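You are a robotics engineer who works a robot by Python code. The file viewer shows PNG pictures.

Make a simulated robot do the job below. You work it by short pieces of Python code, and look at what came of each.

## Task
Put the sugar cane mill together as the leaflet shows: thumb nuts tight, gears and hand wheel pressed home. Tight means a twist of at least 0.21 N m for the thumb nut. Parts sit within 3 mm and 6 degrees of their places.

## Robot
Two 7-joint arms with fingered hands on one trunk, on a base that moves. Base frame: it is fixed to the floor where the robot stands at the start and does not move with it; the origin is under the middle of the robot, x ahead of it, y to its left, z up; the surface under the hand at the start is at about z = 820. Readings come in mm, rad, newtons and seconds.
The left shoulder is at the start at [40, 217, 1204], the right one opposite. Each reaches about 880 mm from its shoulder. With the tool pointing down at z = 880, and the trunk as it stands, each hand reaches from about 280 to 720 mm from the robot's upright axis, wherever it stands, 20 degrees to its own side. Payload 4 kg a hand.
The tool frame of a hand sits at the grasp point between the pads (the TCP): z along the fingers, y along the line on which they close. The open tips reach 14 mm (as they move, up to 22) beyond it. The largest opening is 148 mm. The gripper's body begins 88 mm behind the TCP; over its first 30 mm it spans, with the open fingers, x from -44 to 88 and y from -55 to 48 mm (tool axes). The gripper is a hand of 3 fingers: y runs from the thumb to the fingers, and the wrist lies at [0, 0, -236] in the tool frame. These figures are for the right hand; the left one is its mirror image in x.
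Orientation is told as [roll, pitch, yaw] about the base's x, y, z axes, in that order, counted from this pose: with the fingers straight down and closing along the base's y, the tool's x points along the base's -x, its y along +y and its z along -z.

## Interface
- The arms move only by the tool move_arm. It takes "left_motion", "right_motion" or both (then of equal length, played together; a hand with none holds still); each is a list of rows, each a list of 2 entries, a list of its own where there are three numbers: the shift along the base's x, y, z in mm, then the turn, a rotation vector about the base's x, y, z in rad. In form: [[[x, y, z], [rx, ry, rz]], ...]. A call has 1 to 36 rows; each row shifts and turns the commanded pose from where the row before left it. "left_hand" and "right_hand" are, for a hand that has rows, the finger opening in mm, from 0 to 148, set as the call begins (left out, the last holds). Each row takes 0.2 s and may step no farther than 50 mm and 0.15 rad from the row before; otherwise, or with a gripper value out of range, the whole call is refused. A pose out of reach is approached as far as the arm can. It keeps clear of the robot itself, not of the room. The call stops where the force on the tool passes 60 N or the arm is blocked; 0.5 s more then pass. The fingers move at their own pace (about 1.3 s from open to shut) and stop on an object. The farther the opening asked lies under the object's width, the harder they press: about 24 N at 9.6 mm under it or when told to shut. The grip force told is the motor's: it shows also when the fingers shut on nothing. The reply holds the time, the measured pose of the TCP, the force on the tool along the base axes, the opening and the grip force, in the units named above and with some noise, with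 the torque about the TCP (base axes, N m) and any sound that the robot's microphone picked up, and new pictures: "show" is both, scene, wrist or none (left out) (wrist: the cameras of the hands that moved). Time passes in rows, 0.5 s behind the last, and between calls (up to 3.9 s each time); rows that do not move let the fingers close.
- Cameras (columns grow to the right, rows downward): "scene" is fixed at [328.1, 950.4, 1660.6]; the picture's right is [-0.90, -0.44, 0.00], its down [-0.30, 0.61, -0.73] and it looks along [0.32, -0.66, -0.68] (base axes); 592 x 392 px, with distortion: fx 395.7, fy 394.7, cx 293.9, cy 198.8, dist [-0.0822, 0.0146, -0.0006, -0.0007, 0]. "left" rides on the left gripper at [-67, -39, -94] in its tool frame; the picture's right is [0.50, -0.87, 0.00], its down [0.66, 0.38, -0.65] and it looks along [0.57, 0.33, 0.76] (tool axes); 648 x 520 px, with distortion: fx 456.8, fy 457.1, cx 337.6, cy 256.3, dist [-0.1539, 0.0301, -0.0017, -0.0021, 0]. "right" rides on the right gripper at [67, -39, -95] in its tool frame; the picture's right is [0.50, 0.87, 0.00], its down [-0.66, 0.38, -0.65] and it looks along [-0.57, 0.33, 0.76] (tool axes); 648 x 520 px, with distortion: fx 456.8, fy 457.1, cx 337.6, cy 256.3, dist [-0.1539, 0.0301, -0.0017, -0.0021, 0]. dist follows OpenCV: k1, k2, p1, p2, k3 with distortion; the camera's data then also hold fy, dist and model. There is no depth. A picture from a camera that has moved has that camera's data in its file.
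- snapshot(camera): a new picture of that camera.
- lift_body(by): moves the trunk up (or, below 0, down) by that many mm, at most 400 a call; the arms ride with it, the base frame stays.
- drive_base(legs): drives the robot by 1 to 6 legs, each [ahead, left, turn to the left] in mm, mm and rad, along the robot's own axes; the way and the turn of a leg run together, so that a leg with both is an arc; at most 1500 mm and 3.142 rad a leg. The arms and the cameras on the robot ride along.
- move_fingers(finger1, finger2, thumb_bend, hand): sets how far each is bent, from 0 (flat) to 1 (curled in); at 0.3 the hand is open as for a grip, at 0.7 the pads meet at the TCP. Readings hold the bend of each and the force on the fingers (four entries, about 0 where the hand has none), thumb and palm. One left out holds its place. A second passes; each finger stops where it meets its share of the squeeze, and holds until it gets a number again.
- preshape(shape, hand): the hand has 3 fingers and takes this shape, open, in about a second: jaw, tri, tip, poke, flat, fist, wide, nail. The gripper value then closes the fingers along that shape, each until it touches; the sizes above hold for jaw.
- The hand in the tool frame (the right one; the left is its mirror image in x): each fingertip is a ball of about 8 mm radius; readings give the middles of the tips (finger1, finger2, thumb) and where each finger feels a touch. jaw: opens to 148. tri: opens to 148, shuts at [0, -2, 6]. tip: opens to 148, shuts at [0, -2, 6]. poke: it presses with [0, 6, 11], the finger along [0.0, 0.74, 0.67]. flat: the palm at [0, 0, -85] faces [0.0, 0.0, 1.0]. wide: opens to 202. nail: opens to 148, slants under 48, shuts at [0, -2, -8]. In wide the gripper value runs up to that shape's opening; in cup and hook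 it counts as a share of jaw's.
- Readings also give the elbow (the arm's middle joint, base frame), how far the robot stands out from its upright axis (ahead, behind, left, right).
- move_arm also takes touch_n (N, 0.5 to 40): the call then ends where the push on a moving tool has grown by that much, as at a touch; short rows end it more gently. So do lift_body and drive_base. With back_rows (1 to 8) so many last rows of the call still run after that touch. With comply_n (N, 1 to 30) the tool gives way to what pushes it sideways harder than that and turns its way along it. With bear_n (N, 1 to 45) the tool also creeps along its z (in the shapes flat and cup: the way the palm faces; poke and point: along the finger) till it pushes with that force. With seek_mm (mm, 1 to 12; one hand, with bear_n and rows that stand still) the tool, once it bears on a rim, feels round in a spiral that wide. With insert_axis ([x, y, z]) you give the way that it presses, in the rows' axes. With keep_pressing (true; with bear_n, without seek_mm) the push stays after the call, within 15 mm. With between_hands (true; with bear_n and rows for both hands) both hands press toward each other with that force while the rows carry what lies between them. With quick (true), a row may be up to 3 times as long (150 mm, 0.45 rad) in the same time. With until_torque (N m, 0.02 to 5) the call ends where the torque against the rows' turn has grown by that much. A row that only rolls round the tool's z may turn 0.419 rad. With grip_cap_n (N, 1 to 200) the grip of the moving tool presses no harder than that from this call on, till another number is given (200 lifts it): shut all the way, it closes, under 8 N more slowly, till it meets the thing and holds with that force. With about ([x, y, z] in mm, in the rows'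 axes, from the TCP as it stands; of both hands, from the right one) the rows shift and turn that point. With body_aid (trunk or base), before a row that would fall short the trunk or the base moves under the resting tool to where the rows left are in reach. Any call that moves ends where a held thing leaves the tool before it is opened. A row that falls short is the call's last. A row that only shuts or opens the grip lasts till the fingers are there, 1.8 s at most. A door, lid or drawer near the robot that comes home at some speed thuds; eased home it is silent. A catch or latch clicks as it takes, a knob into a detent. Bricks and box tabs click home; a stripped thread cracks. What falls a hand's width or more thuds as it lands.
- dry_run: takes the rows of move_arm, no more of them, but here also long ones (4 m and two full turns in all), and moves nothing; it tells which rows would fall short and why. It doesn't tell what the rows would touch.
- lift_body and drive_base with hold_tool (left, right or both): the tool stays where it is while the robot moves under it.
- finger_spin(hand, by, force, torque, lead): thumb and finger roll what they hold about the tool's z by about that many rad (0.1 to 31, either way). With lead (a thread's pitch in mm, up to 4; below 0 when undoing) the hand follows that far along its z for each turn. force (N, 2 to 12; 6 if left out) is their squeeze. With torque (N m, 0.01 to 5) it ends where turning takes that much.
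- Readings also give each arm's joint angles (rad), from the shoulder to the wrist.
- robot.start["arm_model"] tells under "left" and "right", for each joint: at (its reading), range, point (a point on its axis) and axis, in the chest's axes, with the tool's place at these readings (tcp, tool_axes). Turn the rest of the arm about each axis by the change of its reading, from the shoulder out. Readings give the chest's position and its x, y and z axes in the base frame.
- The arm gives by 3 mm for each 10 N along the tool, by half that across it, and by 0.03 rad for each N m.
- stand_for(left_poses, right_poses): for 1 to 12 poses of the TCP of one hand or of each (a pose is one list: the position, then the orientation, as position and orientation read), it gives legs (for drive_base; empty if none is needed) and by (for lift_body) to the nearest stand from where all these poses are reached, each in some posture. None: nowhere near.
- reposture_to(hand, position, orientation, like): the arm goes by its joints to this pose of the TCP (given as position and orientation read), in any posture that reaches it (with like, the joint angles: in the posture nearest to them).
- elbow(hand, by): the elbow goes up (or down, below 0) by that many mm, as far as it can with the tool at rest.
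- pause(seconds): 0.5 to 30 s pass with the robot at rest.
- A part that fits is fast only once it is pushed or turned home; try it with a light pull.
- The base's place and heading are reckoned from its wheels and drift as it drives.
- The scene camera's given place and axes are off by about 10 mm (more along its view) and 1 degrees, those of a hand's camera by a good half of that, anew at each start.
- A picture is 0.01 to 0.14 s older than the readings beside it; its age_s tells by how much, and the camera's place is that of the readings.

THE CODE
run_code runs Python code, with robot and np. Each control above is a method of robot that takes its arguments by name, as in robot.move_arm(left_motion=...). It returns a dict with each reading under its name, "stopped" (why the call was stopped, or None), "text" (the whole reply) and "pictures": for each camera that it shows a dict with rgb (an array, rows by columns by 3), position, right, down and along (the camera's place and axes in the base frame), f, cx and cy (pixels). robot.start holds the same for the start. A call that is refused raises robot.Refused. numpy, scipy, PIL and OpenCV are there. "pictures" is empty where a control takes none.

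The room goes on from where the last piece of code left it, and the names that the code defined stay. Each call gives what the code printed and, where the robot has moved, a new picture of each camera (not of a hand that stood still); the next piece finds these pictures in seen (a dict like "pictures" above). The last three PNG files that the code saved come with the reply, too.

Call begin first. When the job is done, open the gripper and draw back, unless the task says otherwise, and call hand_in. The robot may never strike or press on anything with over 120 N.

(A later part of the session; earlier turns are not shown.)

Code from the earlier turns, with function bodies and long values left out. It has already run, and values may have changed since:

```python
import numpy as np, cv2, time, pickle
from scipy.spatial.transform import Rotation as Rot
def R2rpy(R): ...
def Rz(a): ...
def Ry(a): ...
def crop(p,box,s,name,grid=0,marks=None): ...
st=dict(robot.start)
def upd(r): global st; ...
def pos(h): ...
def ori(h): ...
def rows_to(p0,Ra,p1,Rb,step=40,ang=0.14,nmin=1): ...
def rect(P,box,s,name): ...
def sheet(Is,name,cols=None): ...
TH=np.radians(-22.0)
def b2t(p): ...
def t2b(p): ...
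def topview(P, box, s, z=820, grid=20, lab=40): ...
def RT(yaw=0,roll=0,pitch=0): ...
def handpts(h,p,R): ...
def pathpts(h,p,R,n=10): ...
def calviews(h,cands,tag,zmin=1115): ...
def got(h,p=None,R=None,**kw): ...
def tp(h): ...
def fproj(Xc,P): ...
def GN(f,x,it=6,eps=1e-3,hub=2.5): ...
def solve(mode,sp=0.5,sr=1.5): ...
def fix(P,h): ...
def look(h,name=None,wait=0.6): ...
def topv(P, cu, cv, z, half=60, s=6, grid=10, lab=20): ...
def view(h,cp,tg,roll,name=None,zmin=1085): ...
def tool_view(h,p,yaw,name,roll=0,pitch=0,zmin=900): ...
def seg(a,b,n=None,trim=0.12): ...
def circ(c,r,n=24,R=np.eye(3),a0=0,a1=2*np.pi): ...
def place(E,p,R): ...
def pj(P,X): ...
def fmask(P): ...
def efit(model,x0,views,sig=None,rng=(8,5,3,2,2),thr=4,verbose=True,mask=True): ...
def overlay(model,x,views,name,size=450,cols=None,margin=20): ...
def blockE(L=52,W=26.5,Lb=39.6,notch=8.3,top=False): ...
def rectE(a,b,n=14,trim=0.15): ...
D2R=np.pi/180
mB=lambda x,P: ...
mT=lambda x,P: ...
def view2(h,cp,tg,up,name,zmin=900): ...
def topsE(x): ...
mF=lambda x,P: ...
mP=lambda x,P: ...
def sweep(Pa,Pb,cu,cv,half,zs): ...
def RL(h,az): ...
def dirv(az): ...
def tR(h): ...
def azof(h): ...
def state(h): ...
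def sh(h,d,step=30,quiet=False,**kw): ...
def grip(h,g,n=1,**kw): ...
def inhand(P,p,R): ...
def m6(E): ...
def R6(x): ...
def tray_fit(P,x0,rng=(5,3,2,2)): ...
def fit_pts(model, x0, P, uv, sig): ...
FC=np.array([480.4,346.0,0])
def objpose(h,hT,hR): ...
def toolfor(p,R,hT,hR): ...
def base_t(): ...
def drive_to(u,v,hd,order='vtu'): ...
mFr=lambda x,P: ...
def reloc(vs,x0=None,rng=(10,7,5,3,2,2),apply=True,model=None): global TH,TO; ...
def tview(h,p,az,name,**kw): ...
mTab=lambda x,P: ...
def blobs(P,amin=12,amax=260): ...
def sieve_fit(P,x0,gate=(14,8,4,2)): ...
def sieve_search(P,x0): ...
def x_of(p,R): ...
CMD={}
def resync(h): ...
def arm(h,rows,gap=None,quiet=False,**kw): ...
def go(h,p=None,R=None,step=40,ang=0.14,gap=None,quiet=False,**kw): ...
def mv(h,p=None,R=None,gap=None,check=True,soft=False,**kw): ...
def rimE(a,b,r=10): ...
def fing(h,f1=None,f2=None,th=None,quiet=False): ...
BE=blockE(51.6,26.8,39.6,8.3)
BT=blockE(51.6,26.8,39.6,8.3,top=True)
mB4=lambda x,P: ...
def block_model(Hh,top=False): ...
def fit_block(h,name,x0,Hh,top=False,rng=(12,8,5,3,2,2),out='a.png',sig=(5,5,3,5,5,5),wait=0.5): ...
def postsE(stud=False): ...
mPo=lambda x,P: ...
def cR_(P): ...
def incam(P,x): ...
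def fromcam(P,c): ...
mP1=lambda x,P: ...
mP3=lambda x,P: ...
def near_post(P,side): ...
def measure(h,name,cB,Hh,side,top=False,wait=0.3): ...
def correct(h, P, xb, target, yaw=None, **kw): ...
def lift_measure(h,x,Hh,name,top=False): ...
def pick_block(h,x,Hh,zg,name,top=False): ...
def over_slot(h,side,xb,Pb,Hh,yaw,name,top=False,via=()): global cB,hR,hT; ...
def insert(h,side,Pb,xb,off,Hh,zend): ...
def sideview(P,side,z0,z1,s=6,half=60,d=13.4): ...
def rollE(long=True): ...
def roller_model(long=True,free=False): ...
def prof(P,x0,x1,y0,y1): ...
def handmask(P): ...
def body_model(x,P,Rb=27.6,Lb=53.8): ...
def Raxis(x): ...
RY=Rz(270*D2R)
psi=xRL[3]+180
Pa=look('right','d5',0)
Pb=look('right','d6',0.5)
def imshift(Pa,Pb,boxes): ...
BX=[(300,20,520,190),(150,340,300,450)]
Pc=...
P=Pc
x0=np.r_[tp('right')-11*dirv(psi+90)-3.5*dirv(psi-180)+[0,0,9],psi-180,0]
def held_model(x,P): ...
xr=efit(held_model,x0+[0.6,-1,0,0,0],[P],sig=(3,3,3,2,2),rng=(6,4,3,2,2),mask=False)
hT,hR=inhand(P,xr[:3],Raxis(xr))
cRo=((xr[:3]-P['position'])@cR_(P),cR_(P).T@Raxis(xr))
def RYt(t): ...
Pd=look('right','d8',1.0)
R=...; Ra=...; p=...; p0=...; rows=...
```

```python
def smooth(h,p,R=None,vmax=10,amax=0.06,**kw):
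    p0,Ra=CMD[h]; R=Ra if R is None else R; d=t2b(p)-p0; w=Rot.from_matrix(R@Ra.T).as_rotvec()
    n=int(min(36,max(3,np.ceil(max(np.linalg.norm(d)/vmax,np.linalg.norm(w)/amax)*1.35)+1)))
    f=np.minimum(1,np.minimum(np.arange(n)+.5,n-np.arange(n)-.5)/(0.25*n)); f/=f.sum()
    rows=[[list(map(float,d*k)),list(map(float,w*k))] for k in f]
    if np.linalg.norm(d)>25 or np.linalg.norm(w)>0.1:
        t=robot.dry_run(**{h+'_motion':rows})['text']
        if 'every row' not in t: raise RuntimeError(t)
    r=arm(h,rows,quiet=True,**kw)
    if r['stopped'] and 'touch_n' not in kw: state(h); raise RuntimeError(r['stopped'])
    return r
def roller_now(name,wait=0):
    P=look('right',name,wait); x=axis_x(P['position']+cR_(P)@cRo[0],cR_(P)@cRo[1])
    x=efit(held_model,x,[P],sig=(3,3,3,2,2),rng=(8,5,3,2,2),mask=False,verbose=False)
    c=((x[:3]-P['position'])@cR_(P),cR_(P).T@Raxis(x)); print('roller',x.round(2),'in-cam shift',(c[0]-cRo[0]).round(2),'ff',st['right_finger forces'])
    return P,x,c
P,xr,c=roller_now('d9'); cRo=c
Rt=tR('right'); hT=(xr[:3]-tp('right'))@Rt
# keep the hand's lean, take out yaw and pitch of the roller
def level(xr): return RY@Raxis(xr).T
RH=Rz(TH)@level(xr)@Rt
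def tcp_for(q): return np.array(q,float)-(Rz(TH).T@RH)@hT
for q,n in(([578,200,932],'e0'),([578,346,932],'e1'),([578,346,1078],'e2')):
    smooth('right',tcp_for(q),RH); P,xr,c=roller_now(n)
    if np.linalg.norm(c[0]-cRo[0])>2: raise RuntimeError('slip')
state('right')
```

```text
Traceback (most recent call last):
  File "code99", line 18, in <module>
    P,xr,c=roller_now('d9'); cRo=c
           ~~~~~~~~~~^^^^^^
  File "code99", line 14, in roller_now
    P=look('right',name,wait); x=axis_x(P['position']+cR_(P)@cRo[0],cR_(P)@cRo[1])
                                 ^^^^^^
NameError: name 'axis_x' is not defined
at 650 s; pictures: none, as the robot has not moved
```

```python
def axis_x(p,R): return np.r_[p,np.degrees(np.arctan2(R[1,0],R[0,0])),np.degrees(np.arcsin(R[2,0]))]
P,xr,c=roller_now('d9'); cRo=c
Rt=tR('right'); hT=(xr[:3]-tp('right'))@Rt
def level(xr): return RY@Raxis(xr).T
RH=Rz(TH)@level(xr)@Rt
def tcp_for(q): return np.array(q,float)-(Rz(TH).T@RH)@hT
for q,n in(([578,200,932],'e0'),([578,346,932],'e1'),([578,346,1078],'e2')):
    smooth('right',tcp_for(q),RH); P,xr,c=roller_now(n)
    if np.linalg.norm(c[0]-cRo[0])>2: raise RuntimeError('slip')
state('right')
```

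```text
roller [577.54 150.6  912.34 -90.01   0.13] in-cam shift [-1.17 -0.44 -0.52] ff [8.8, 8.7, 0.1, 0.0, 21.7, 0.0]
roller [578.17 200.88 932.09 -90.27   0.11] in-cam shift [-0.15  0.1  -0.18] ff [8.8, 8.7, 0.0, 0.1, 21.6, 0.0]
roller [578.28 347.73 933.88 -90.37   0.33] in-cam shift [-0.28  0.15 -0.4 ] ff [8.7, 8.7, 0.0, 0.0, 21.7, 0.0]
roller [ 579.12  346.81 1078.64  -90.01    0.28] in-cam shift [-0.01 -0.01 -0.  ] ff [8.7, 8.6, 0.0, 0.0, 21.6, 0.0]
r T [ 562.9  344.  1078.3] az 115.1 z [-0.544  0.007 -0.839] F [  0.3  -0.2 -11. ] M [ 0.02  0.17 -0.01] gap 51.8 grip 19.1 ff [8.7, 8.6, 0.0, 0.0, 21.6, 0.0] r [33.2 33.6 42.7] q [ 1.81  0.27 -1.81  1.08 -1.54  2.2   0.41] elb [ 539.   99. 1282.]
at 662 s; pictures: scene, right
```

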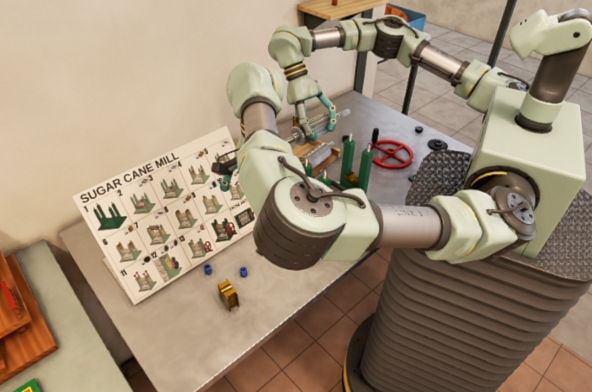

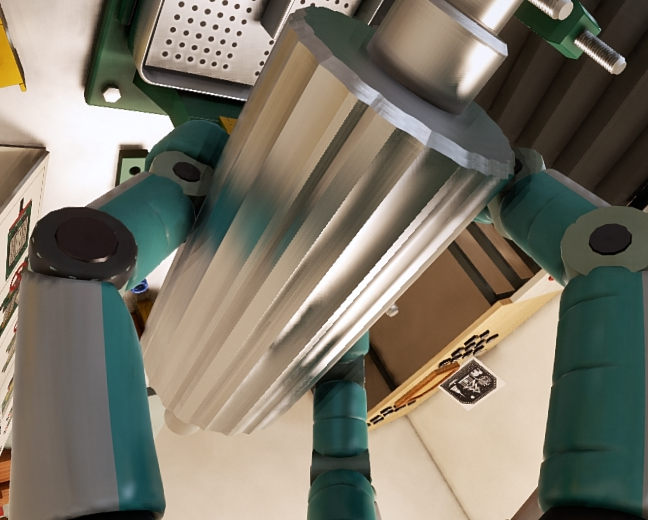

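```python
smooth('right',tcp_for([480.4,346,1078]),RH); P,xr,c=roller_now('e3')
r=smooth('right',tcp_for([480.4,346,1015]),RH,vmax=5,touch_n=7); P,xr,c=roller_now('e4'); state('right')
if not r['stopped']:
    r=smooth('right',tcp_for([480.4,346,950]),RH,vmax=5,touch_n=7); P,xr,c=roller_now('e5'); state('right'); print(r['stopped'])
```

```text
roller [ 480.67  347.38 1080.13  -89.99    0.33] in-cam shift [-0.03 -0.02 -0.08] ff [8.9, 8.7, 0.0, 0.1, 21.6, 0.1]
roller [ 480.29  346.12 1017.05  -89.87    0.34] in-cam shift [-0.05 -0.05 -0.29] ff [8.8, 8.8, 0.1, 0.1, 21.7, 0.0]
r T [ 463.   343.7 1016.5] az 115.1 z [-0.544  0.007 -0.839] F [  0.2   0.3 -11.2] M [-0.03  0.17  0.01] gap 51.8 grip 19.8 ff [8.8, 8.8, 0.1, 0.1, 21.7, 0.0] r [33.2 33.6 42.7] q [ 1.65  0.39 -1.65  1.59 -1.51  1.85  0.95] elb [ 550.   61. 1230.]
roller [480.86 346.19 950.85 -90.03   0.32] in-cam shift [-0.11 -0.   -0.3 ] ff [8.8, 8.6, 0.0, 0.1, 21.7, 0.0]
r T [463.9 343.6 949.5] az 115.1 z [-0.544  0.007 -0.839] F [  0.4  -0.2 -11.3] M [-0.    0.16 -0.03] gap 51.8 grip 19.4 ff [8.8, 8.6, 0.0, 0.1, 21.7, 0.0] r [33.2 33.6 42.7] q [ 1.54  0.38 -1.7   1.58 -1.57  1.75  0.95] elb [ 552.   66. 1189.]
None
at 674 s; pictures: scene, right
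```

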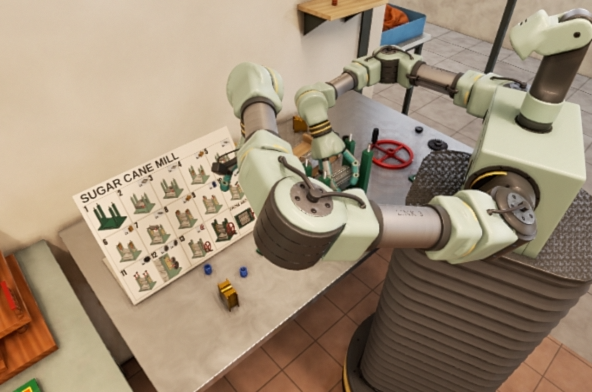

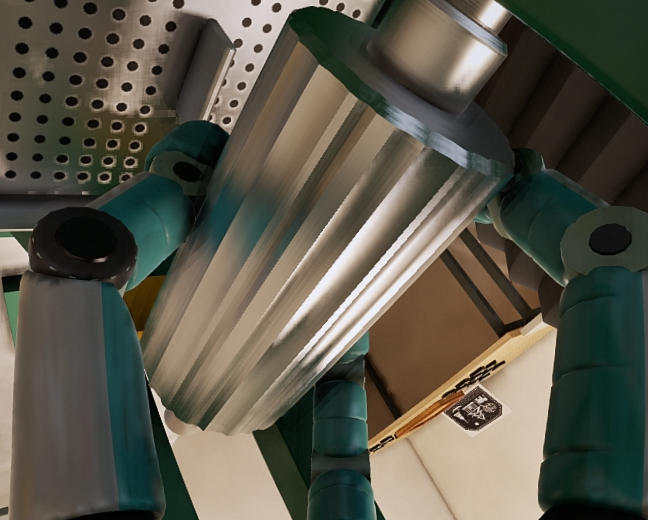

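```python
r=sh('right',[-0.3,0,-29],step=1.5,touch_n=5); P,xr,c=roller_now('e6',0.5); print(st['right_mean force'],st['right_torque'])
```

```text
r T [464.  343.7 923. ] az 115.1 z [-0.544  0.007 -0.839] F [ 0.1 -1.3 -5.9] M [-0.    0.12  0.08] gap 51.7 grip 19.7 ff [8.5, 9.4, 0.0, 0.0, 20.7, 0.1] r [34.4 33.6 42.7] q [ 1.5   0.38 -1.71  1.56 -1.59  1.72  0.94] elb [ 550.   66. 1175.]
    {'right_touch': [[31.2, 11.3, 2.5], [-30.0, 12.6, 2.2], [-0.2, -41.6, -9.8]], 'stops so far': 1}
roller [480.2  346.39 924.93 -89.63   0.13] in-cam shift [ 0.2   0.17 -0.35] ff [8.6, 9.5, 0.0, 0.0, 20.0, 0.0]
[-0.61, -1.44, -5.0] [0.05, 0.04, 0.06]
at 679 s; pictures: scene, right
```

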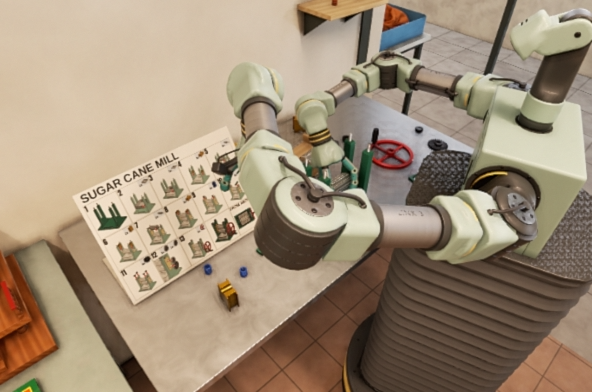

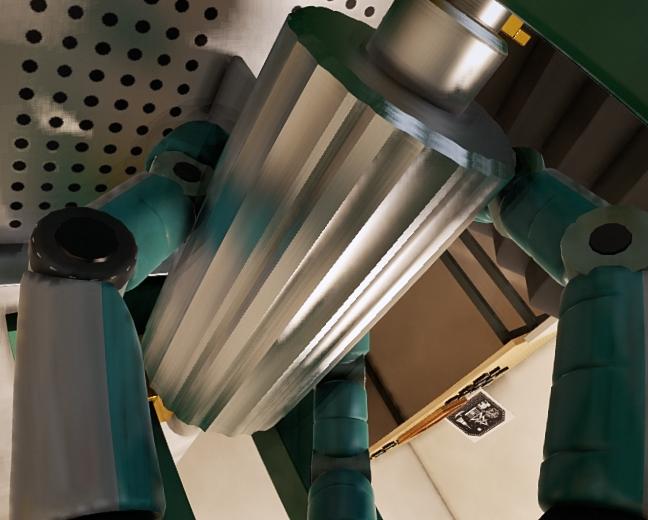

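```python
sh('right',[0,0,-1.2],step=1)
fing('right',0.50,0.50,0.44); upd(robot.pause(seconds=0.5))
r=sh('right',np.array([0.544,0,0.839])*70,step=4,touch_n=5)
if not r['stopped']:
    r=sh('right',[20,0,130],step=15,touch_n=8)
    mv('right',[560,200,1130],RL('right',100),gap=148)
    mv('right',[480,100,1090],RL('right',90)); mv('right',[480,110,1010]); Pr=look('right','c2')
    mv('left',[480,570,1010],RL('left',-90)); Pl=look('left','c3')
    sheet([sideview(Pl,'L',860,1000,5),sideview(Pr,'R',860,1000,5)],'a.png')
```

```text
r T [464.  343.7 922.8] az 115.1 z [-0.541  0.008 -0.841] F [-0.4 -1.4 -4.1] M [0.05 0.07 0.05] gap 51.6 grip 18.8 ff [8.8, 9.7, 0.0, 0.1, 19.5, 0.0] r [34.4 33.6 42.7] q [ 1.5   0.37 -1.72  1.56 -1.59  1.72  0.94] elb [ 550.   66. 1175.]
    {'right_touch': [[30.9, 12.1, 0.6], [-30.7, 13.2, 1.5], [0.5, -41.0, -9.8]], 'stops so far': 1}
r T [464.  344.5 920.4] az 115.1 z [-0.539  0.008 -0.842] F [-0.2 -0.1  0.4] M [0.01 0.01 0.06] gap 73.1 grip 0.0 ff [0.0, 0.0, 0.0, 0.0, 0.1, 0.0] r [44.9 46.6 56.4] q [ 1.5   0.37 -1.72  1.56 -1.59  1.71  0.94] elb [ 550.   71. 1172.]
   bend [0.5, 0.5, 0.44] tips [[39.4, 21.6, 5.7], [-40.4, 23.3, 6.1], [-0.4, -56.4, 6.5]] None
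r T [503.4 344.7 980.9] az 115.1 z [-0.539  0.008 -0.842] F [ 0.8  0.5 -0.5] M [-0.    0.01 -0.03] gap 73.1 grip 0.0 ff [0.1, 0.0, 0.0, 0.1, 0.1, 0.0] r [46.4 45.4 56.4] q [ 1.62  0.36 -1.72  1.42 -1.54  1.87  0.78] elb [ 549.   73. 1215.]
    {'stops so far': 1}
r T [ 522.4  344.8 1110.4] az 115.1 z [-0.539  0.008 -0.842] F [-0.2  0.  -0.5] M [ 0.01  0.01 -0.02] gap 73.1 grip 0.1 ff [0.0, 0.0, 0.1, 0.0, 0.1, 0.0] r [46.4 45.4 56.4] q [ 1.86  0.32 -1.73  1.26 -1.49  2.15  0.6 ] elb [ 538.   82. 1299.]
    {'stops so far': 1}
at 700 s; pictures: scene, right, left, a.png
```

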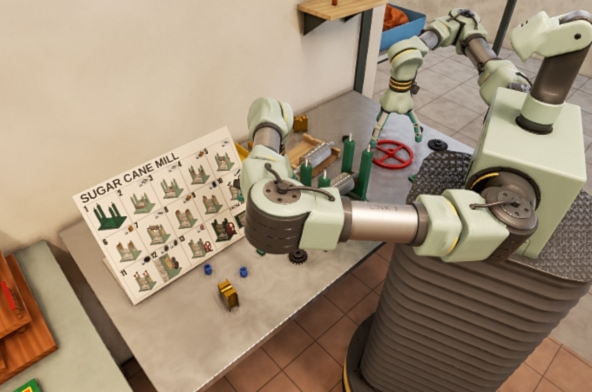

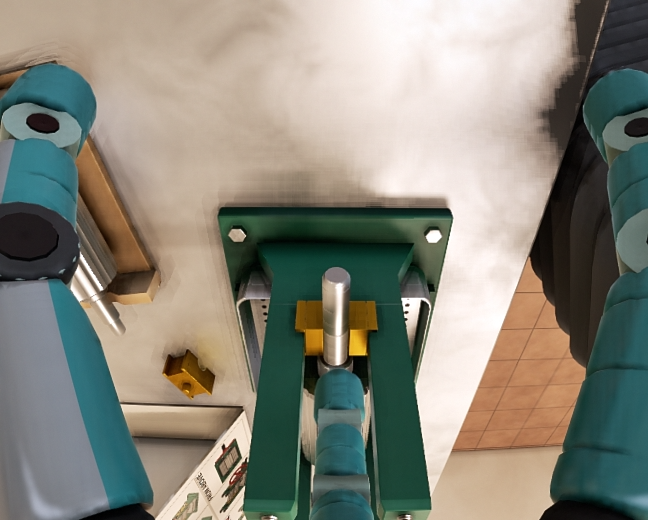

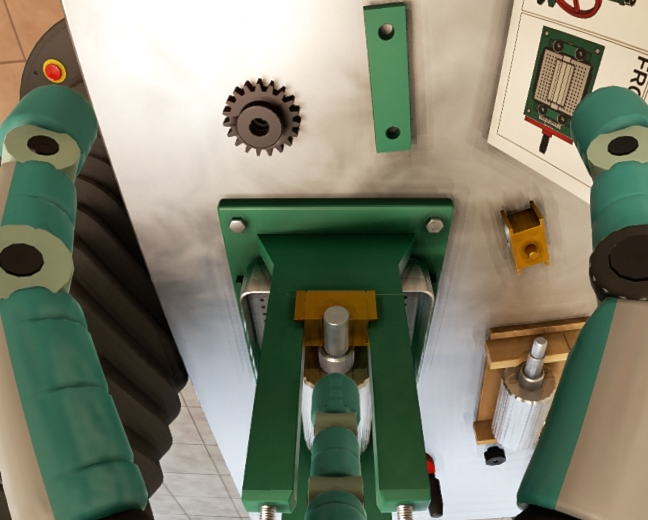

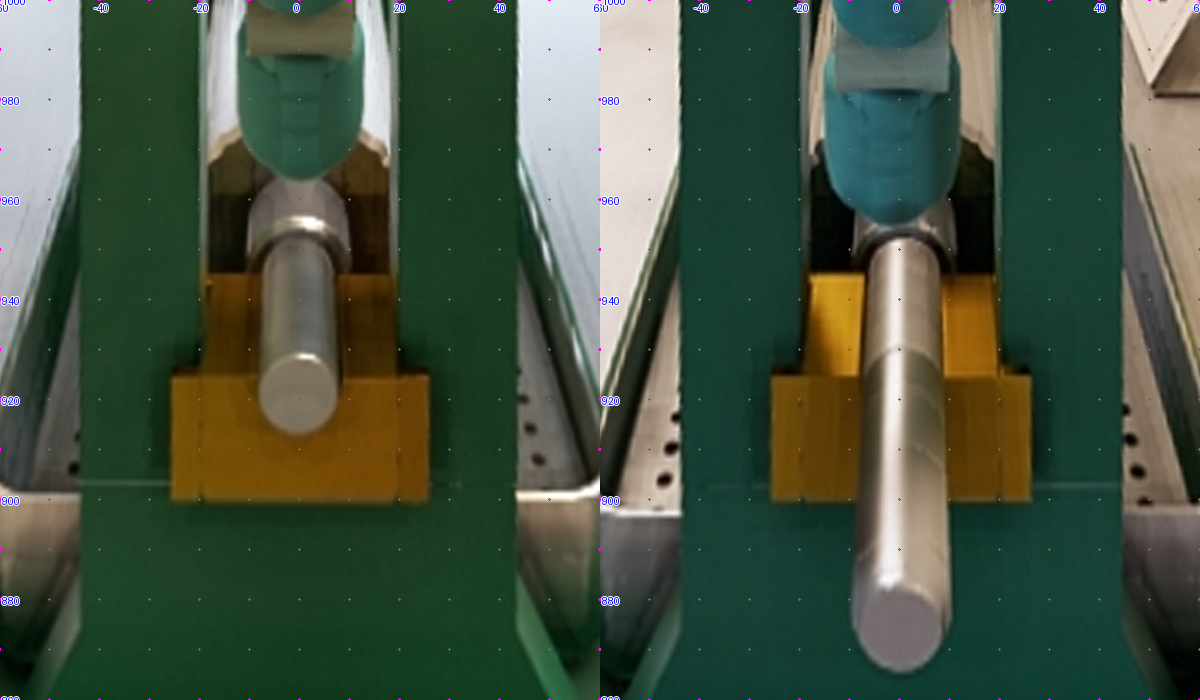

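```python
mv('right',[480,60,1100])
def over_block(h,x,zh,name,top=False,zhigh=None):
    psi=x[3]; p=np.r_[x[:2],0]+15*dirv(psi+90)
    mv(h,p+[0,0,zhigh or zh+60],RT(psi*D2R),gap=60); fing(h,0.64,0.64,0.48,quiet=True)
    mv(h,p+[0,0,zh],step=20); state(h)
    m=lambda x,P: place(BT if top else BE,x[:3],Rz(x[3]*D2R))
    P=look(h,name); x=efit(m,x,[P],sig=[5,5,0.3,5],rng=(14,8,5,3,2)); overlay(m,x,[P],'a.png',700,margin=60)
    return x
mv('left',[430,640,1030])
x=over_block('left',np.array([439.5,751,878,-7.9]),925,'m0',zhigh=1010)
```

```text
l T [440.1 764.3 925.4] az 141.9 z [-0.004 -0.    -1.   ] F [ 0.2 -0.4 -0.3] M [ 0.01  0.01 -0.02] gap 45.3 grip 0.1 ff [0.0, 0.0, 0.0, 0.0, 0.0, 0.1] r [19.4 19.7 47.5] q [ 1.76  0.91 -2.02  1.52 -1.88  1.53 -1.94] elb [ 170.  791. 1241.]
fit [439.12 752.94 877.86  -7.74] n [72] med 0.25 sd [0.09 0.06 0.19 0.11]
at 709 s; pictures: scene, right, left, a.png
```

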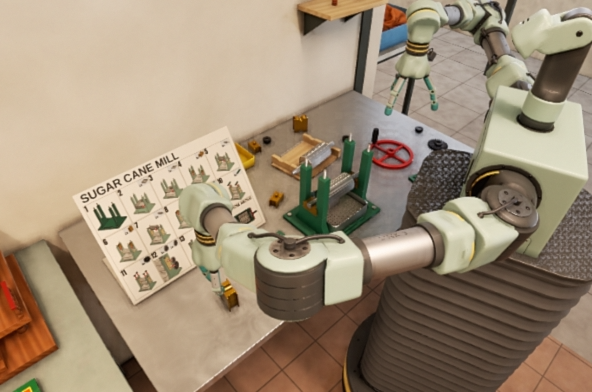

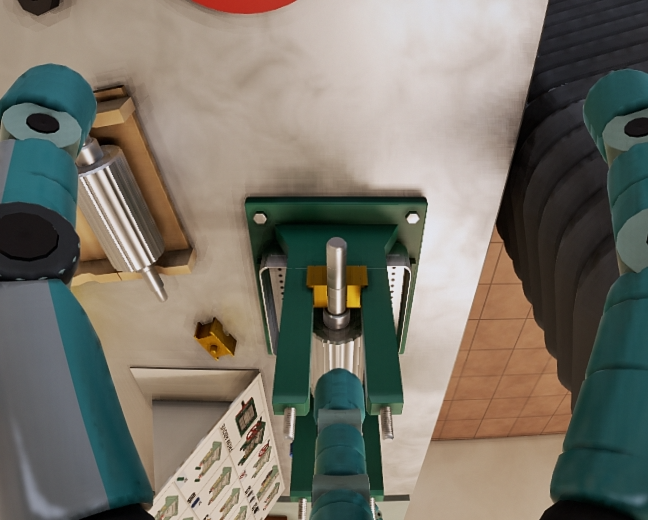

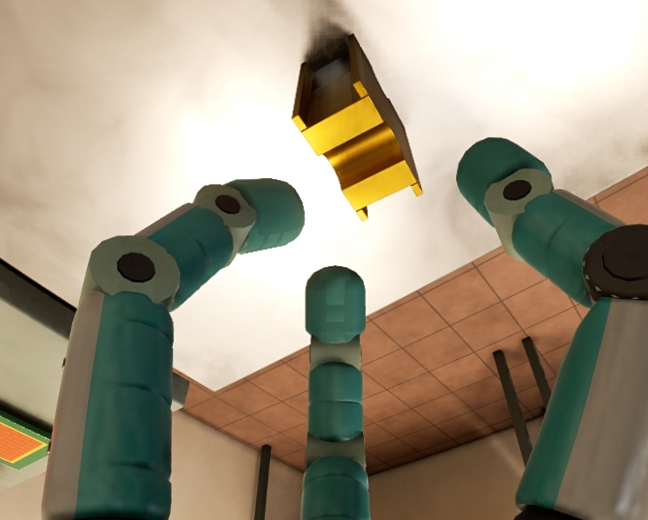

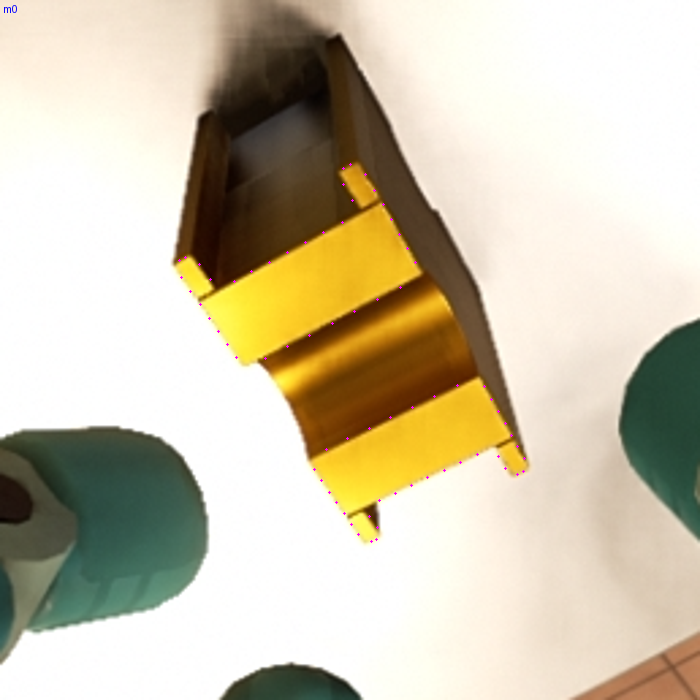

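```python
import inspect
print(x)
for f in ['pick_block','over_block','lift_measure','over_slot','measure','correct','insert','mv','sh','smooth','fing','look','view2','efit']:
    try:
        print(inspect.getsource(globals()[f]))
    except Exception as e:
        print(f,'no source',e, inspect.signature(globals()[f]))
print(tp('left'),tp('right'))
```

```text
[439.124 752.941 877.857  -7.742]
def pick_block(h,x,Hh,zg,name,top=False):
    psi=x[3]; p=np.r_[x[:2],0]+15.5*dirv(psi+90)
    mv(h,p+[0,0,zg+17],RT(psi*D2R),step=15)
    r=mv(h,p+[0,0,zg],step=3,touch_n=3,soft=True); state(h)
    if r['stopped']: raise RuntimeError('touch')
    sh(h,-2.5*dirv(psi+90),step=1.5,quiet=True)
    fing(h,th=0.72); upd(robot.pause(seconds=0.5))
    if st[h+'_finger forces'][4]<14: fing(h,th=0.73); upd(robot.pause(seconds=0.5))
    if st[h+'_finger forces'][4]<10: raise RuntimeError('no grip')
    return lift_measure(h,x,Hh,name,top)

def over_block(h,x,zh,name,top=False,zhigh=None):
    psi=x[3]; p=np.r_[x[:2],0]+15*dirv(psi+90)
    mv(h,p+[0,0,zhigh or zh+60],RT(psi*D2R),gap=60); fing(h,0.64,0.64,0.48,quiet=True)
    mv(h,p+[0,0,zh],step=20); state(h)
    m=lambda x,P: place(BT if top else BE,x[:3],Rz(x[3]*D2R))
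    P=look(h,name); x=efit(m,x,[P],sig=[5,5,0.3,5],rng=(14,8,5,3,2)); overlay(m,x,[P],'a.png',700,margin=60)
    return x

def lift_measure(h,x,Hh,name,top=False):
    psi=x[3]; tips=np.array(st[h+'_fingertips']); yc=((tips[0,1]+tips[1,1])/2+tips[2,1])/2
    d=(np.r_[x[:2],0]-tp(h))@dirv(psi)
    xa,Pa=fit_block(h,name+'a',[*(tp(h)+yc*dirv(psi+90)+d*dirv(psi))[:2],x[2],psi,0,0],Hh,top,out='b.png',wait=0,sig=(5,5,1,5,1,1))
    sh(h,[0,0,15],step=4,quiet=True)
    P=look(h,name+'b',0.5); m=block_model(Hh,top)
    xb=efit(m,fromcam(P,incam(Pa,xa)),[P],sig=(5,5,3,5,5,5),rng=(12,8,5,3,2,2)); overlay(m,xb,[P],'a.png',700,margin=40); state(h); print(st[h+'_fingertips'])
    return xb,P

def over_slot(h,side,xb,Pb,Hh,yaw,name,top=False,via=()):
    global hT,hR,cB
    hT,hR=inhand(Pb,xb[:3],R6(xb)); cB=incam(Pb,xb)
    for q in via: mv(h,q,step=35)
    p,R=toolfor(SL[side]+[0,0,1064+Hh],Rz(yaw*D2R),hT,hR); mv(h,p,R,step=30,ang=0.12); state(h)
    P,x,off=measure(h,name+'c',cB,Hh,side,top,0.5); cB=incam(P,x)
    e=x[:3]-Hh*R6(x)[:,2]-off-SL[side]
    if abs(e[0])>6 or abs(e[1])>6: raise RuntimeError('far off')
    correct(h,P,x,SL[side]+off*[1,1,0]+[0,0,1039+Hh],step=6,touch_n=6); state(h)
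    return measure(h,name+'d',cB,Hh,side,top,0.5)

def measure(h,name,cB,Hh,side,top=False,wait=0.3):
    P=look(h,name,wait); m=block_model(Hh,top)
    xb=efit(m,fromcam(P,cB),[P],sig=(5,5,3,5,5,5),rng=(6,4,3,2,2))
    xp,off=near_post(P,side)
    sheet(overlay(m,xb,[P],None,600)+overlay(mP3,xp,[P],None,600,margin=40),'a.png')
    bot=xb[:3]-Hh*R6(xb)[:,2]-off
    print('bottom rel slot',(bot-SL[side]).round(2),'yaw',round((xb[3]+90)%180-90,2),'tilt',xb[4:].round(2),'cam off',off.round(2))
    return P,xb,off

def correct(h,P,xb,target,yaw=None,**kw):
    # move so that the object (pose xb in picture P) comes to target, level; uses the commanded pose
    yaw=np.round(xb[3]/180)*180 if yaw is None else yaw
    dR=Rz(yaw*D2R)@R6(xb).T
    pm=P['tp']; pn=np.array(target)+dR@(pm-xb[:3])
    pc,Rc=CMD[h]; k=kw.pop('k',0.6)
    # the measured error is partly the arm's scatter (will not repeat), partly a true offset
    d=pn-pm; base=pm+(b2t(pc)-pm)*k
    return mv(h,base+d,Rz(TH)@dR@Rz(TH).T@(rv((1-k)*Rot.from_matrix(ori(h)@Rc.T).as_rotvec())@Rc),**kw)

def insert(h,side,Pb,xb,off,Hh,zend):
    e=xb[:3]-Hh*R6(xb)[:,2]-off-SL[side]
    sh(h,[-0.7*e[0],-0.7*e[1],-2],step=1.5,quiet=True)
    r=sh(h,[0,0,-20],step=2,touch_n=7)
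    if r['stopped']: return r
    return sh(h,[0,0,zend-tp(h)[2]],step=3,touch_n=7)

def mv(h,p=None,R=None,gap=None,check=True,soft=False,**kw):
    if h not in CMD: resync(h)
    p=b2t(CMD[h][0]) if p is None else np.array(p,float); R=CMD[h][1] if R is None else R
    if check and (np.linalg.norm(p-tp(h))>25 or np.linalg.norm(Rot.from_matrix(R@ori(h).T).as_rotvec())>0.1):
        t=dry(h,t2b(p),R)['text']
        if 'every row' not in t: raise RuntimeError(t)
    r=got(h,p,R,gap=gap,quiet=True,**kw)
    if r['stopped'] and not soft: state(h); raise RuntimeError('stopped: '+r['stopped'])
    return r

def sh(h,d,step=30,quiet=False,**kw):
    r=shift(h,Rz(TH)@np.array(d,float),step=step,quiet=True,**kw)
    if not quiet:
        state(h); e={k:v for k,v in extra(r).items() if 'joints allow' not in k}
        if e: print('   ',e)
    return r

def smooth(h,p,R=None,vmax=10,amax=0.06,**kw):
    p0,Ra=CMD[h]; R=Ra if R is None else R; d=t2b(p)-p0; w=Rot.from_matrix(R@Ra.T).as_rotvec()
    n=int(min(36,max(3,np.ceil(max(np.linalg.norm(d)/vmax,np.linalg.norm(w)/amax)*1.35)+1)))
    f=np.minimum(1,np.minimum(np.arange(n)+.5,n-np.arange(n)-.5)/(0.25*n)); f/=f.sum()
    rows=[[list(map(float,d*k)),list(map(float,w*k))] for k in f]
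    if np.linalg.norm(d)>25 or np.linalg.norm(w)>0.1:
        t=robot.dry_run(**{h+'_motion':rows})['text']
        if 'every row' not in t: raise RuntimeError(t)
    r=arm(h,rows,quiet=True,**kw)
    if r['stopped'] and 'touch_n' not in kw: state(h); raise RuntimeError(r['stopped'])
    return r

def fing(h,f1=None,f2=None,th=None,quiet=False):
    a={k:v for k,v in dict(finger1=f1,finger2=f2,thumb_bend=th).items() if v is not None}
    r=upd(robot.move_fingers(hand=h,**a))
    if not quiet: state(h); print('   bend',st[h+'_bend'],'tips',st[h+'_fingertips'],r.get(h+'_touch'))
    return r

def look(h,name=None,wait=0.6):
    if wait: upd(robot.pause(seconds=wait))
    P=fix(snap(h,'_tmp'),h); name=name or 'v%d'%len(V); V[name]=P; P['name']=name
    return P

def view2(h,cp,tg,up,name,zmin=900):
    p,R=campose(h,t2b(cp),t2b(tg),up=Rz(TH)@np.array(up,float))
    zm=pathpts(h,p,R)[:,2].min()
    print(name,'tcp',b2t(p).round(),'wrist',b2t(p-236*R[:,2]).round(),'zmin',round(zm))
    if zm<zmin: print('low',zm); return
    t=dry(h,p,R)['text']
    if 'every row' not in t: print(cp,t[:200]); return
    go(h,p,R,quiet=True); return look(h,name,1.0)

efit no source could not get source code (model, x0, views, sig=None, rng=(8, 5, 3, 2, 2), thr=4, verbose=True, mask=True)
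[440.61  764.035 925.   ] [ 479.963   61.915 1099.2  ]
at 709 s; pictures: none, as the robot has not moved
```

```python
xb,Pb=pick_block('left',x,58,870,'m1'); print(xb)
```

```text
l T [440.3 768.1 868.5] az 142.5 z [-0.002  0.003 -1.   ] F [ 0.8 -0.2 -0.3] M [ 0.01 -0.03  0.  ] gap 45.3 grip 0.0 ff [0.0, 0.0, 0.1, 0.0, 0.0, 0.0] r [19.4 19.7 47.5] q [ 1.63  0.89 -2.    1.48 -1.9   1.41 -1.9 ] elb [ 179.  788. 1207.]
l T [442.5 765.7 868.1] az 142.5 z [-0.001  0.004 -1.   ] F [ 0.8 -0.1  1.6] M [-0.06 -0.02 -0.02] gap 26.0 grip 18.3 ff [9.3, 10.0, 0.0, 0.0, 18.3, 0.0] r [21.1 21.3 23.4] q [ 1.63  0.89 -2.    1.48 -1.9   1.41 -1.89] elb [ 176.  791. 1209.]
   bend [0.63, 0.63, 0.66] tips [[-16.7, 12.9, 6.6], [16.9, 12.9, 7.0], [-0.6, -23.4, 9.3]] [[-16.6, 7.6, 7.0], [16.7, 8.3, 6.7], [0.5, -18.3, 10.3]]
fit [441.33 760.51 877.34  -7.8    0.5   -0.36] n [93] med 0.27 sd [0.1  0.07 0.14 0.09 0.15 0.12]
fit [440.42 759.53 892.02  -6.92   2.1   -0.17] n [96] med 0.26 sd [0.1  0.07 0.14 0.09 0.15 0.12]
l T [441.  766.1 885.3] az 142.5 z [-0.001  0.004 -1.   ] F [ 0.5 -0.4 -5.7] M [ 0.02 -0.01  0.01] gap 26.1 grip 17.7 ff [8.8, 9.1, 0.1, 0.1, 18.0, 0.1] r [20.8 20.4 25.1] q [ 1.67  0.9  -2.01  1.5  -1.9   1.44 -1.9 ] elb [ 177.  788. 1218.]
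[[-16.8, 12.2, 7.7], [16.7, 11.8, 5.6], [0.0, -25.1, 10.8]]
[440.418 759.532 892.023  -6.921   2.096  -0.174]
at 717 s; pictures: scene, left, b.png, a.png
```

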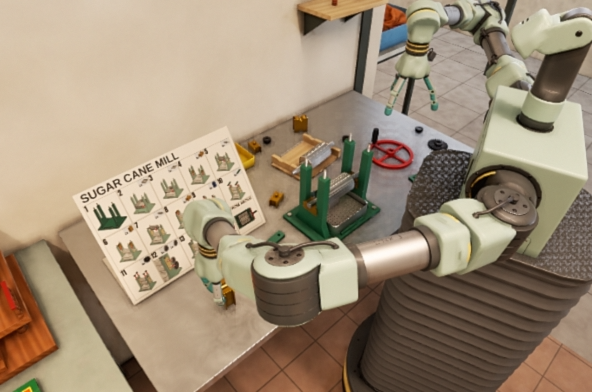

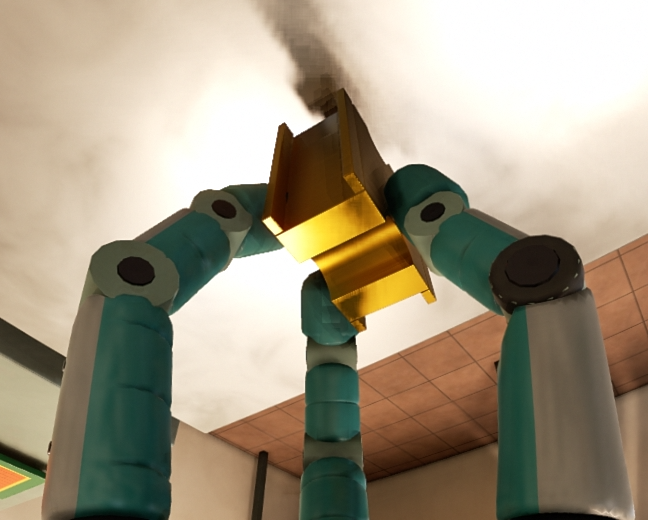

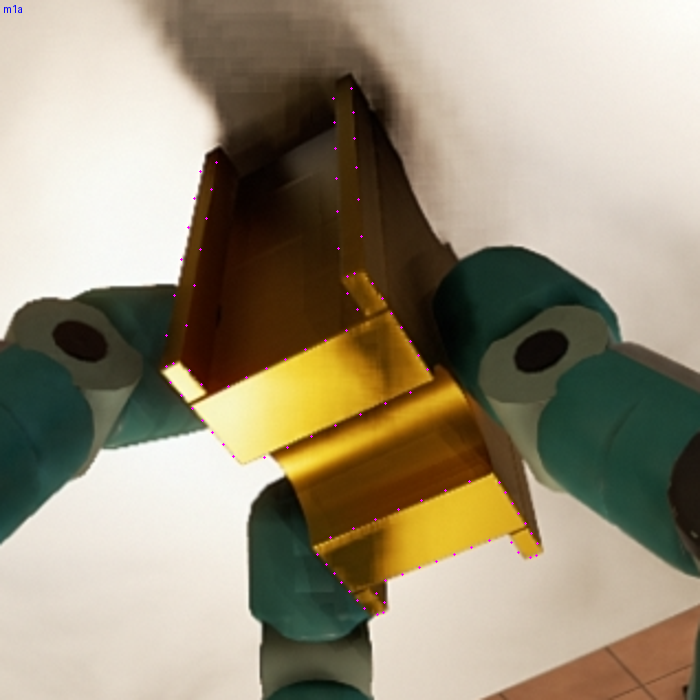

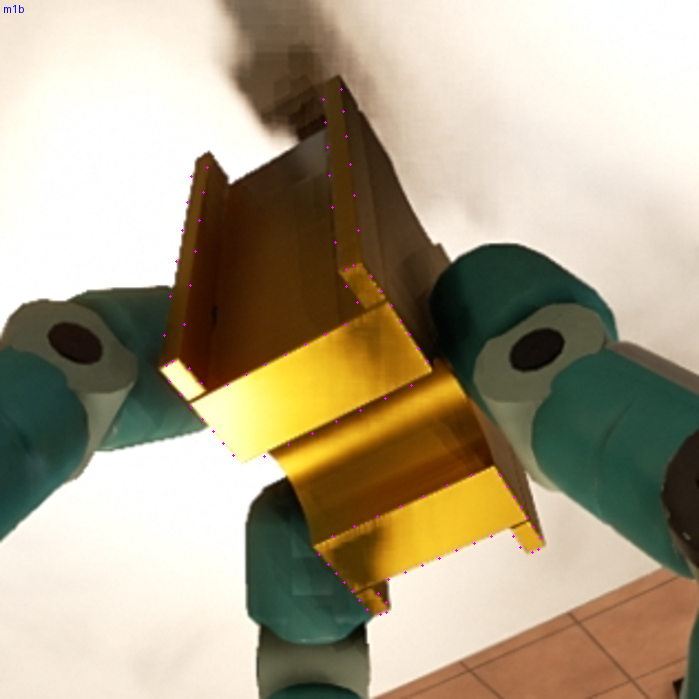

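```python
Pb,xb,off=over_slot('left','L',xb,Pb,58,0,'m1',via=[(430,720,990),(430,600,1130)]); print(xb, st['left_fingertips'])
```

```text
l T [ 481.5  437.1 1114.8] az 149.2 z [-0.006 -0.033 -0.999] F [ 0.  -0.5 -4.5] M [0.03 0.   0.01] gap 25.9 grip 17.5 ff [8.8, 9.2, 0.0, 0.1, 17.9, 0.0] r [20.8 20.3 25.1] q [ 2.02  0.37 -1.72  1.74 -1.7   1.82 -1.18] elb [ 299.  662. 1353.]
fit [ 481.    430.02 1122.45    0.03    0.76    0.11] n [95] med 0.25 sd [0.1  0.05 0.14 0.08 0.13 0.13]
fit [ 512.68  432.2  1034.95] n [31] med 0.25 sd [0.08 0.08 0.28]
bottom rel slot [   1.8    -1.41 1064.41] yaw 0.03 tilt [0.76 0.11] cam off [-1.32  1.    0.05]
l T [ 480.1  439.4 1089.5] az 149.4 z [ 0.    -0.049 -0.999] F [ 0.2 -0.2 -5.6] M [ 0.06  0.02 -0.03] gap 25.9 grip 17.7 ff [8.8, 9.1, 0.1, 0.0, 18.0, 0.0] r [20.8 20.3 25.1] q [ 1.97  0.39 -1.72  1.78 -1.73  1.76 -1.13] elb [ 303.  670. 1336.]
fit [ 479.36  433.17 1097.1     0.08    0.16   -0.14] n [96] med 0.26 sd [0.1  0.05 0.14 0.08 0.13 0.12]
fit [ 512.71  431.94 1034.92] n [31] med 0.21 sd [0.08 0.07 0.27]
bottom rel slot [   0.38    1.39 1039.08] yaw 0.08 tilt [ 0.16 -0.14] cam off [-1.29  0.74  0.02]
[ 479.358  433.172 1097.1      0.081    0.165   -0.135] [[-16.8, 12.2, 7.7], [17.0, 11.1, 6.3], [0.0, -25.1, 10.8]]
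at 725 s; pictures: scene, left, a.png
```

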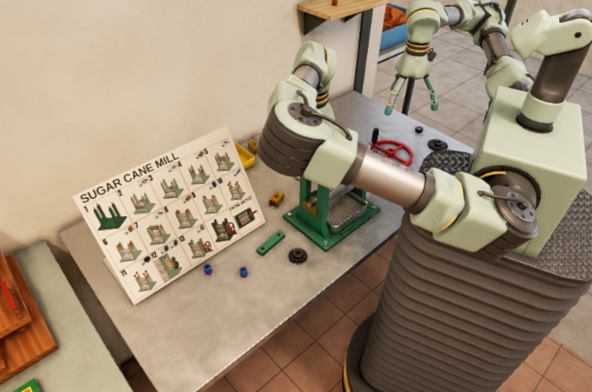

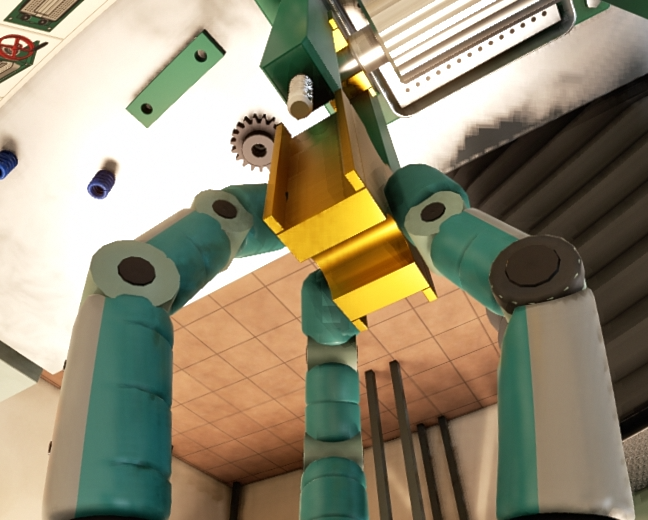

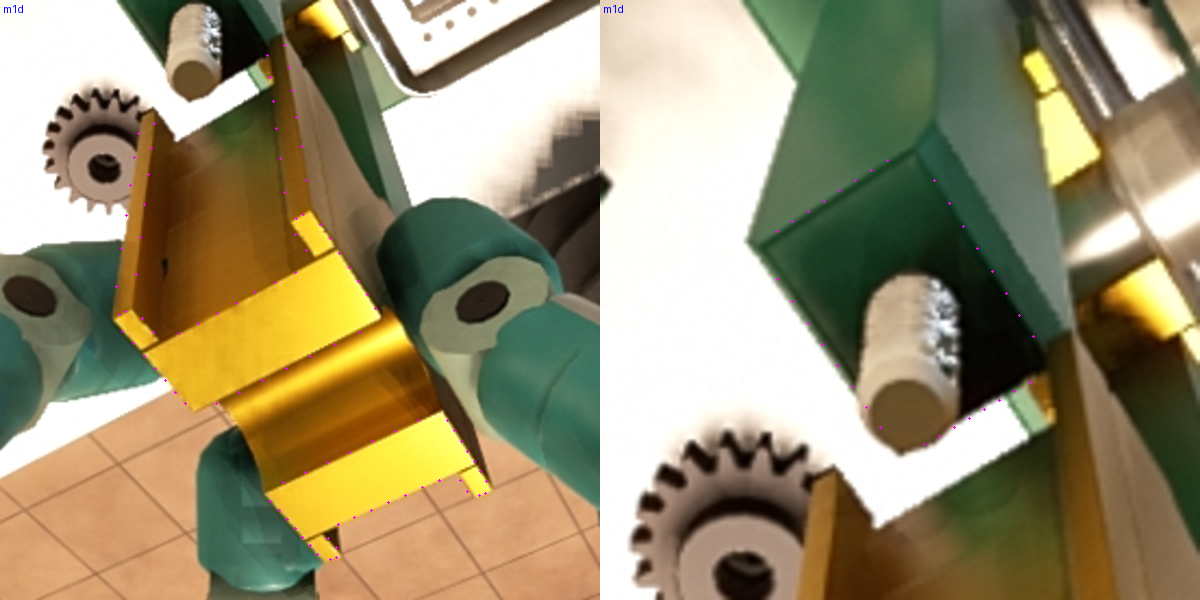

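```python
r=insert('left','L',Pb,xb,off,58,979); print(r['stopped']); P=look('left','m1e',0.5); state('left')
```

```text
l T [ 478.2  438.6 1067.6] az 149.4 z [ 0.    -0.049 -0.999] F [-0.4  0.5 -5.3] M [ 0.06 -0.02  0.03] gap 25.9 grip 17.8 ff [8.8, 9.1, 0.0, 0.0, 18.0, 0.0] r [20.8 20.3 25.1] q [ 1.93  0.4  -1.73  1.81 -1.76  1.72 -1.09] elb [ 303.  673. 1320.]
    {'left_touch': [[-15.9, 6.8, 6.6], [17.3, 6.9, 7.0], [0.2, -21.6, 9.8]], 'stops so far': 1}
l T [477.6 437.8 976.8] az 149.4 z [ 0.    -0.049 -0.999] F [-0.7 -0.6 -4.8] M [ 0.06  0.01 -0.03] gap 25.9 grip 18.3 ff [8.9, 9.3, 0.0, 0.0, 18.0, 0.0] r [20.8 20.3 25.1] q [ 1.77  0.39 -1.8   1.86 -1.88  1.59 -0.98] elb [ 318.  673. 1267.]
    {'left_touch': [[-15.6, 7.2, 6.4], [16.8, 6.5, 6.6], [0.3, -20.7, 10.1]], 'stops so far': 1}
None
l T [477.6 437.8 976.7] az 149.4 z [ 0.    -0.049 -0.999] F [-0.4  0.2 -5.4] M [0.05 0.03 0.03] gap 25.9 grip 18.4 ff [8.9, 9.3, 0.0, 0.0, 18.1, 0.0] r [20.8 20.3 25.1] q [ 1.77  0.39 -1.8   1.86 -1.88  1.59 -0.98] elb [ 318.  673. 1267.]
at 735 s; pictures: scene, left
```

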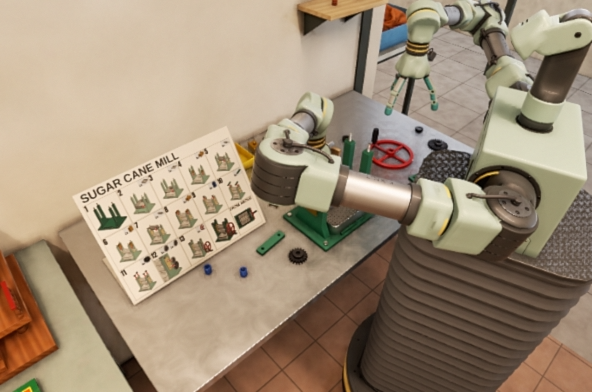

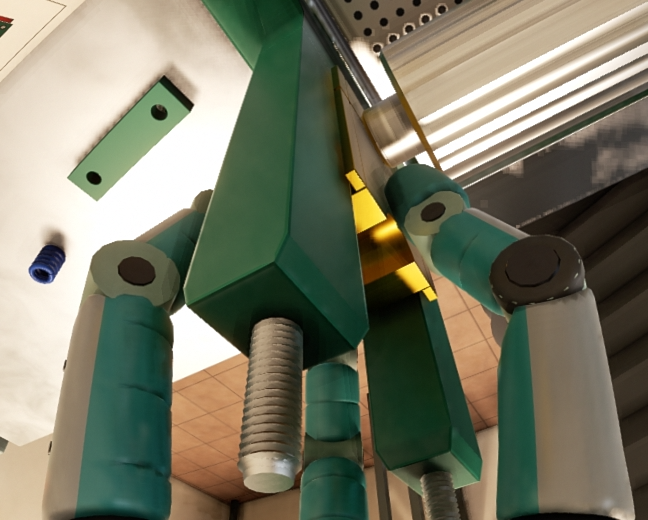

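```python
r=sh('left',[0,0,-3],step=0.75,touch_n=5)
upd(robot.pause(seconds=0.6)); state('left')
fing('left',th=0.64); fing('left',th=0.61); fing('left',0.56,0.56,0.56)
P=look('left','m1f',0.5)
r=sh('left',[0,0,115],step=8,touch_n=6); print(r['stopped'])
```

```text
l T [477.2 438.1 975.6] az 149.4 z [ 0.    -0.049 -0.999] F [ 0.6 -0.1 -2.6] M [ 0.01 -0.04 -0.02] gap 25.9 grip 18.6 ff [8.8, 9.4, 0.0, 0.0, 18.3, 0.0] r [20.8 20.3 25.1] q [ 1.77  0.39 -1.8   1.86 -1.89  1.58 -0.98] elb [ 318.  676. 1264.]
    {'left_touch': [[-15.7, 6.2, 7.2], [17.2, 5.6, 6.6], [-0.4, -20.6, 10.3]], 'stops so far': 1}
l T [477.2 438.6 975.3] az 149.4 z [-0.001 -0.051 -0.999] F [ 0.5 -0.9 -2.8] M [-0.02 -0.02  0.  ] gap 25.9 grip 18.6 ff [8.7, 9.1, 0.0, 0.0, 18.7, 0.0] r [20.  20.3 25.3] q [ 1.77  0.4  -1.8   1.86 -1.89  1.58 -0.98] elb [ 318.  679. 1265.]
l T [477.3 437.7 975.8] az 149.2 z [ 0.    -0.05  -0.999] F [-0.5 -1.1 -0.9] M [-0.01 -0.03 -0.02] gap 27.5 grip 5.2 ff [2.7, 2.2, 0.1, 0.1, 5.3, 0.0] r [19.8 21.4 25.3] q [ 1.77  0.4  -1.8   1.86 -1.89  1.58 -0.98] elb [ 318.  676. 1262.]
   bend [0.63, 0.63, 0.66] tips [[-14.5, 13.5, 6.9], [16.7, 13.4, 5.7], [0.3, -25.3, 11.1]] [[-15.6, 7.2, 7.1], [17.0, 7.1, 5.6], [0.4, -20.4, 10.9]]
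l T [478.  442.6 974.5] az 149.4 z [-0.    -0.046 -0.999] F [ 0.2  5.8 -1.1] M [ 0.05 -0.04  0.01] gap 32.6 grip 2.3 ff [4.3, 2.4, 0.0, 0.0, 0.0, 0.0] r [18.3 18.6 35.9] q [ 1.77  0.4  -1.8   1.86 -1.89  1.58 -0.98] elb [ 316.  678. 1266.]
   bend [0.64, 0.64, 0.6] tips [[-16.3, 8.3, 6.8], [16.3, 8.9, 6.3], [-0.4, -35.9, 9.8]] [[-18.3, 3.4, 5.5], [16.1, 1.7, 6.3], None]
l T [477.3 438.2 974.1] az 149.3 z [-0.002 -0.051 -0.999] F [-0.2  0.   0.2] M [-0.02  0.01 -0.01] gap 44.1 grip 0.1 ff [0.1, 0.0, 0.0, 0.0, 0.0, 0.0] r [34.5 34.3 34.2] q [ 1.76  0.39 -1.8   1.86 -1.89  1.58 -0.98] elb [ 317.  676. 1264.]
   bend [0.56, 0.56, 0.56] tips [[-30.0, 17.1, 6.5], [30.1, 16.5, 6.2], [0.3, -34.2, 5.9]] None
l T [ 478.9  438.4 1090.8] az 149.3 z [-0.002 -0.051 -0.999] F [ 0.5  0.4 -0.1] M [-0.01  0.03  0.02] gap 43.9 grip 0.2 ff [0.0, 0.0, 0.1, 0.0, 0.0, 0.1] r [33.9 34.3 34.2] q [ 1.98  0.39 -1.72  1.78 -1.72  1.76 -1.13] elb [ 300.  668. 1337.]
    {'stops so far': 1}
None
at 746 s; pictures: scene, left
```

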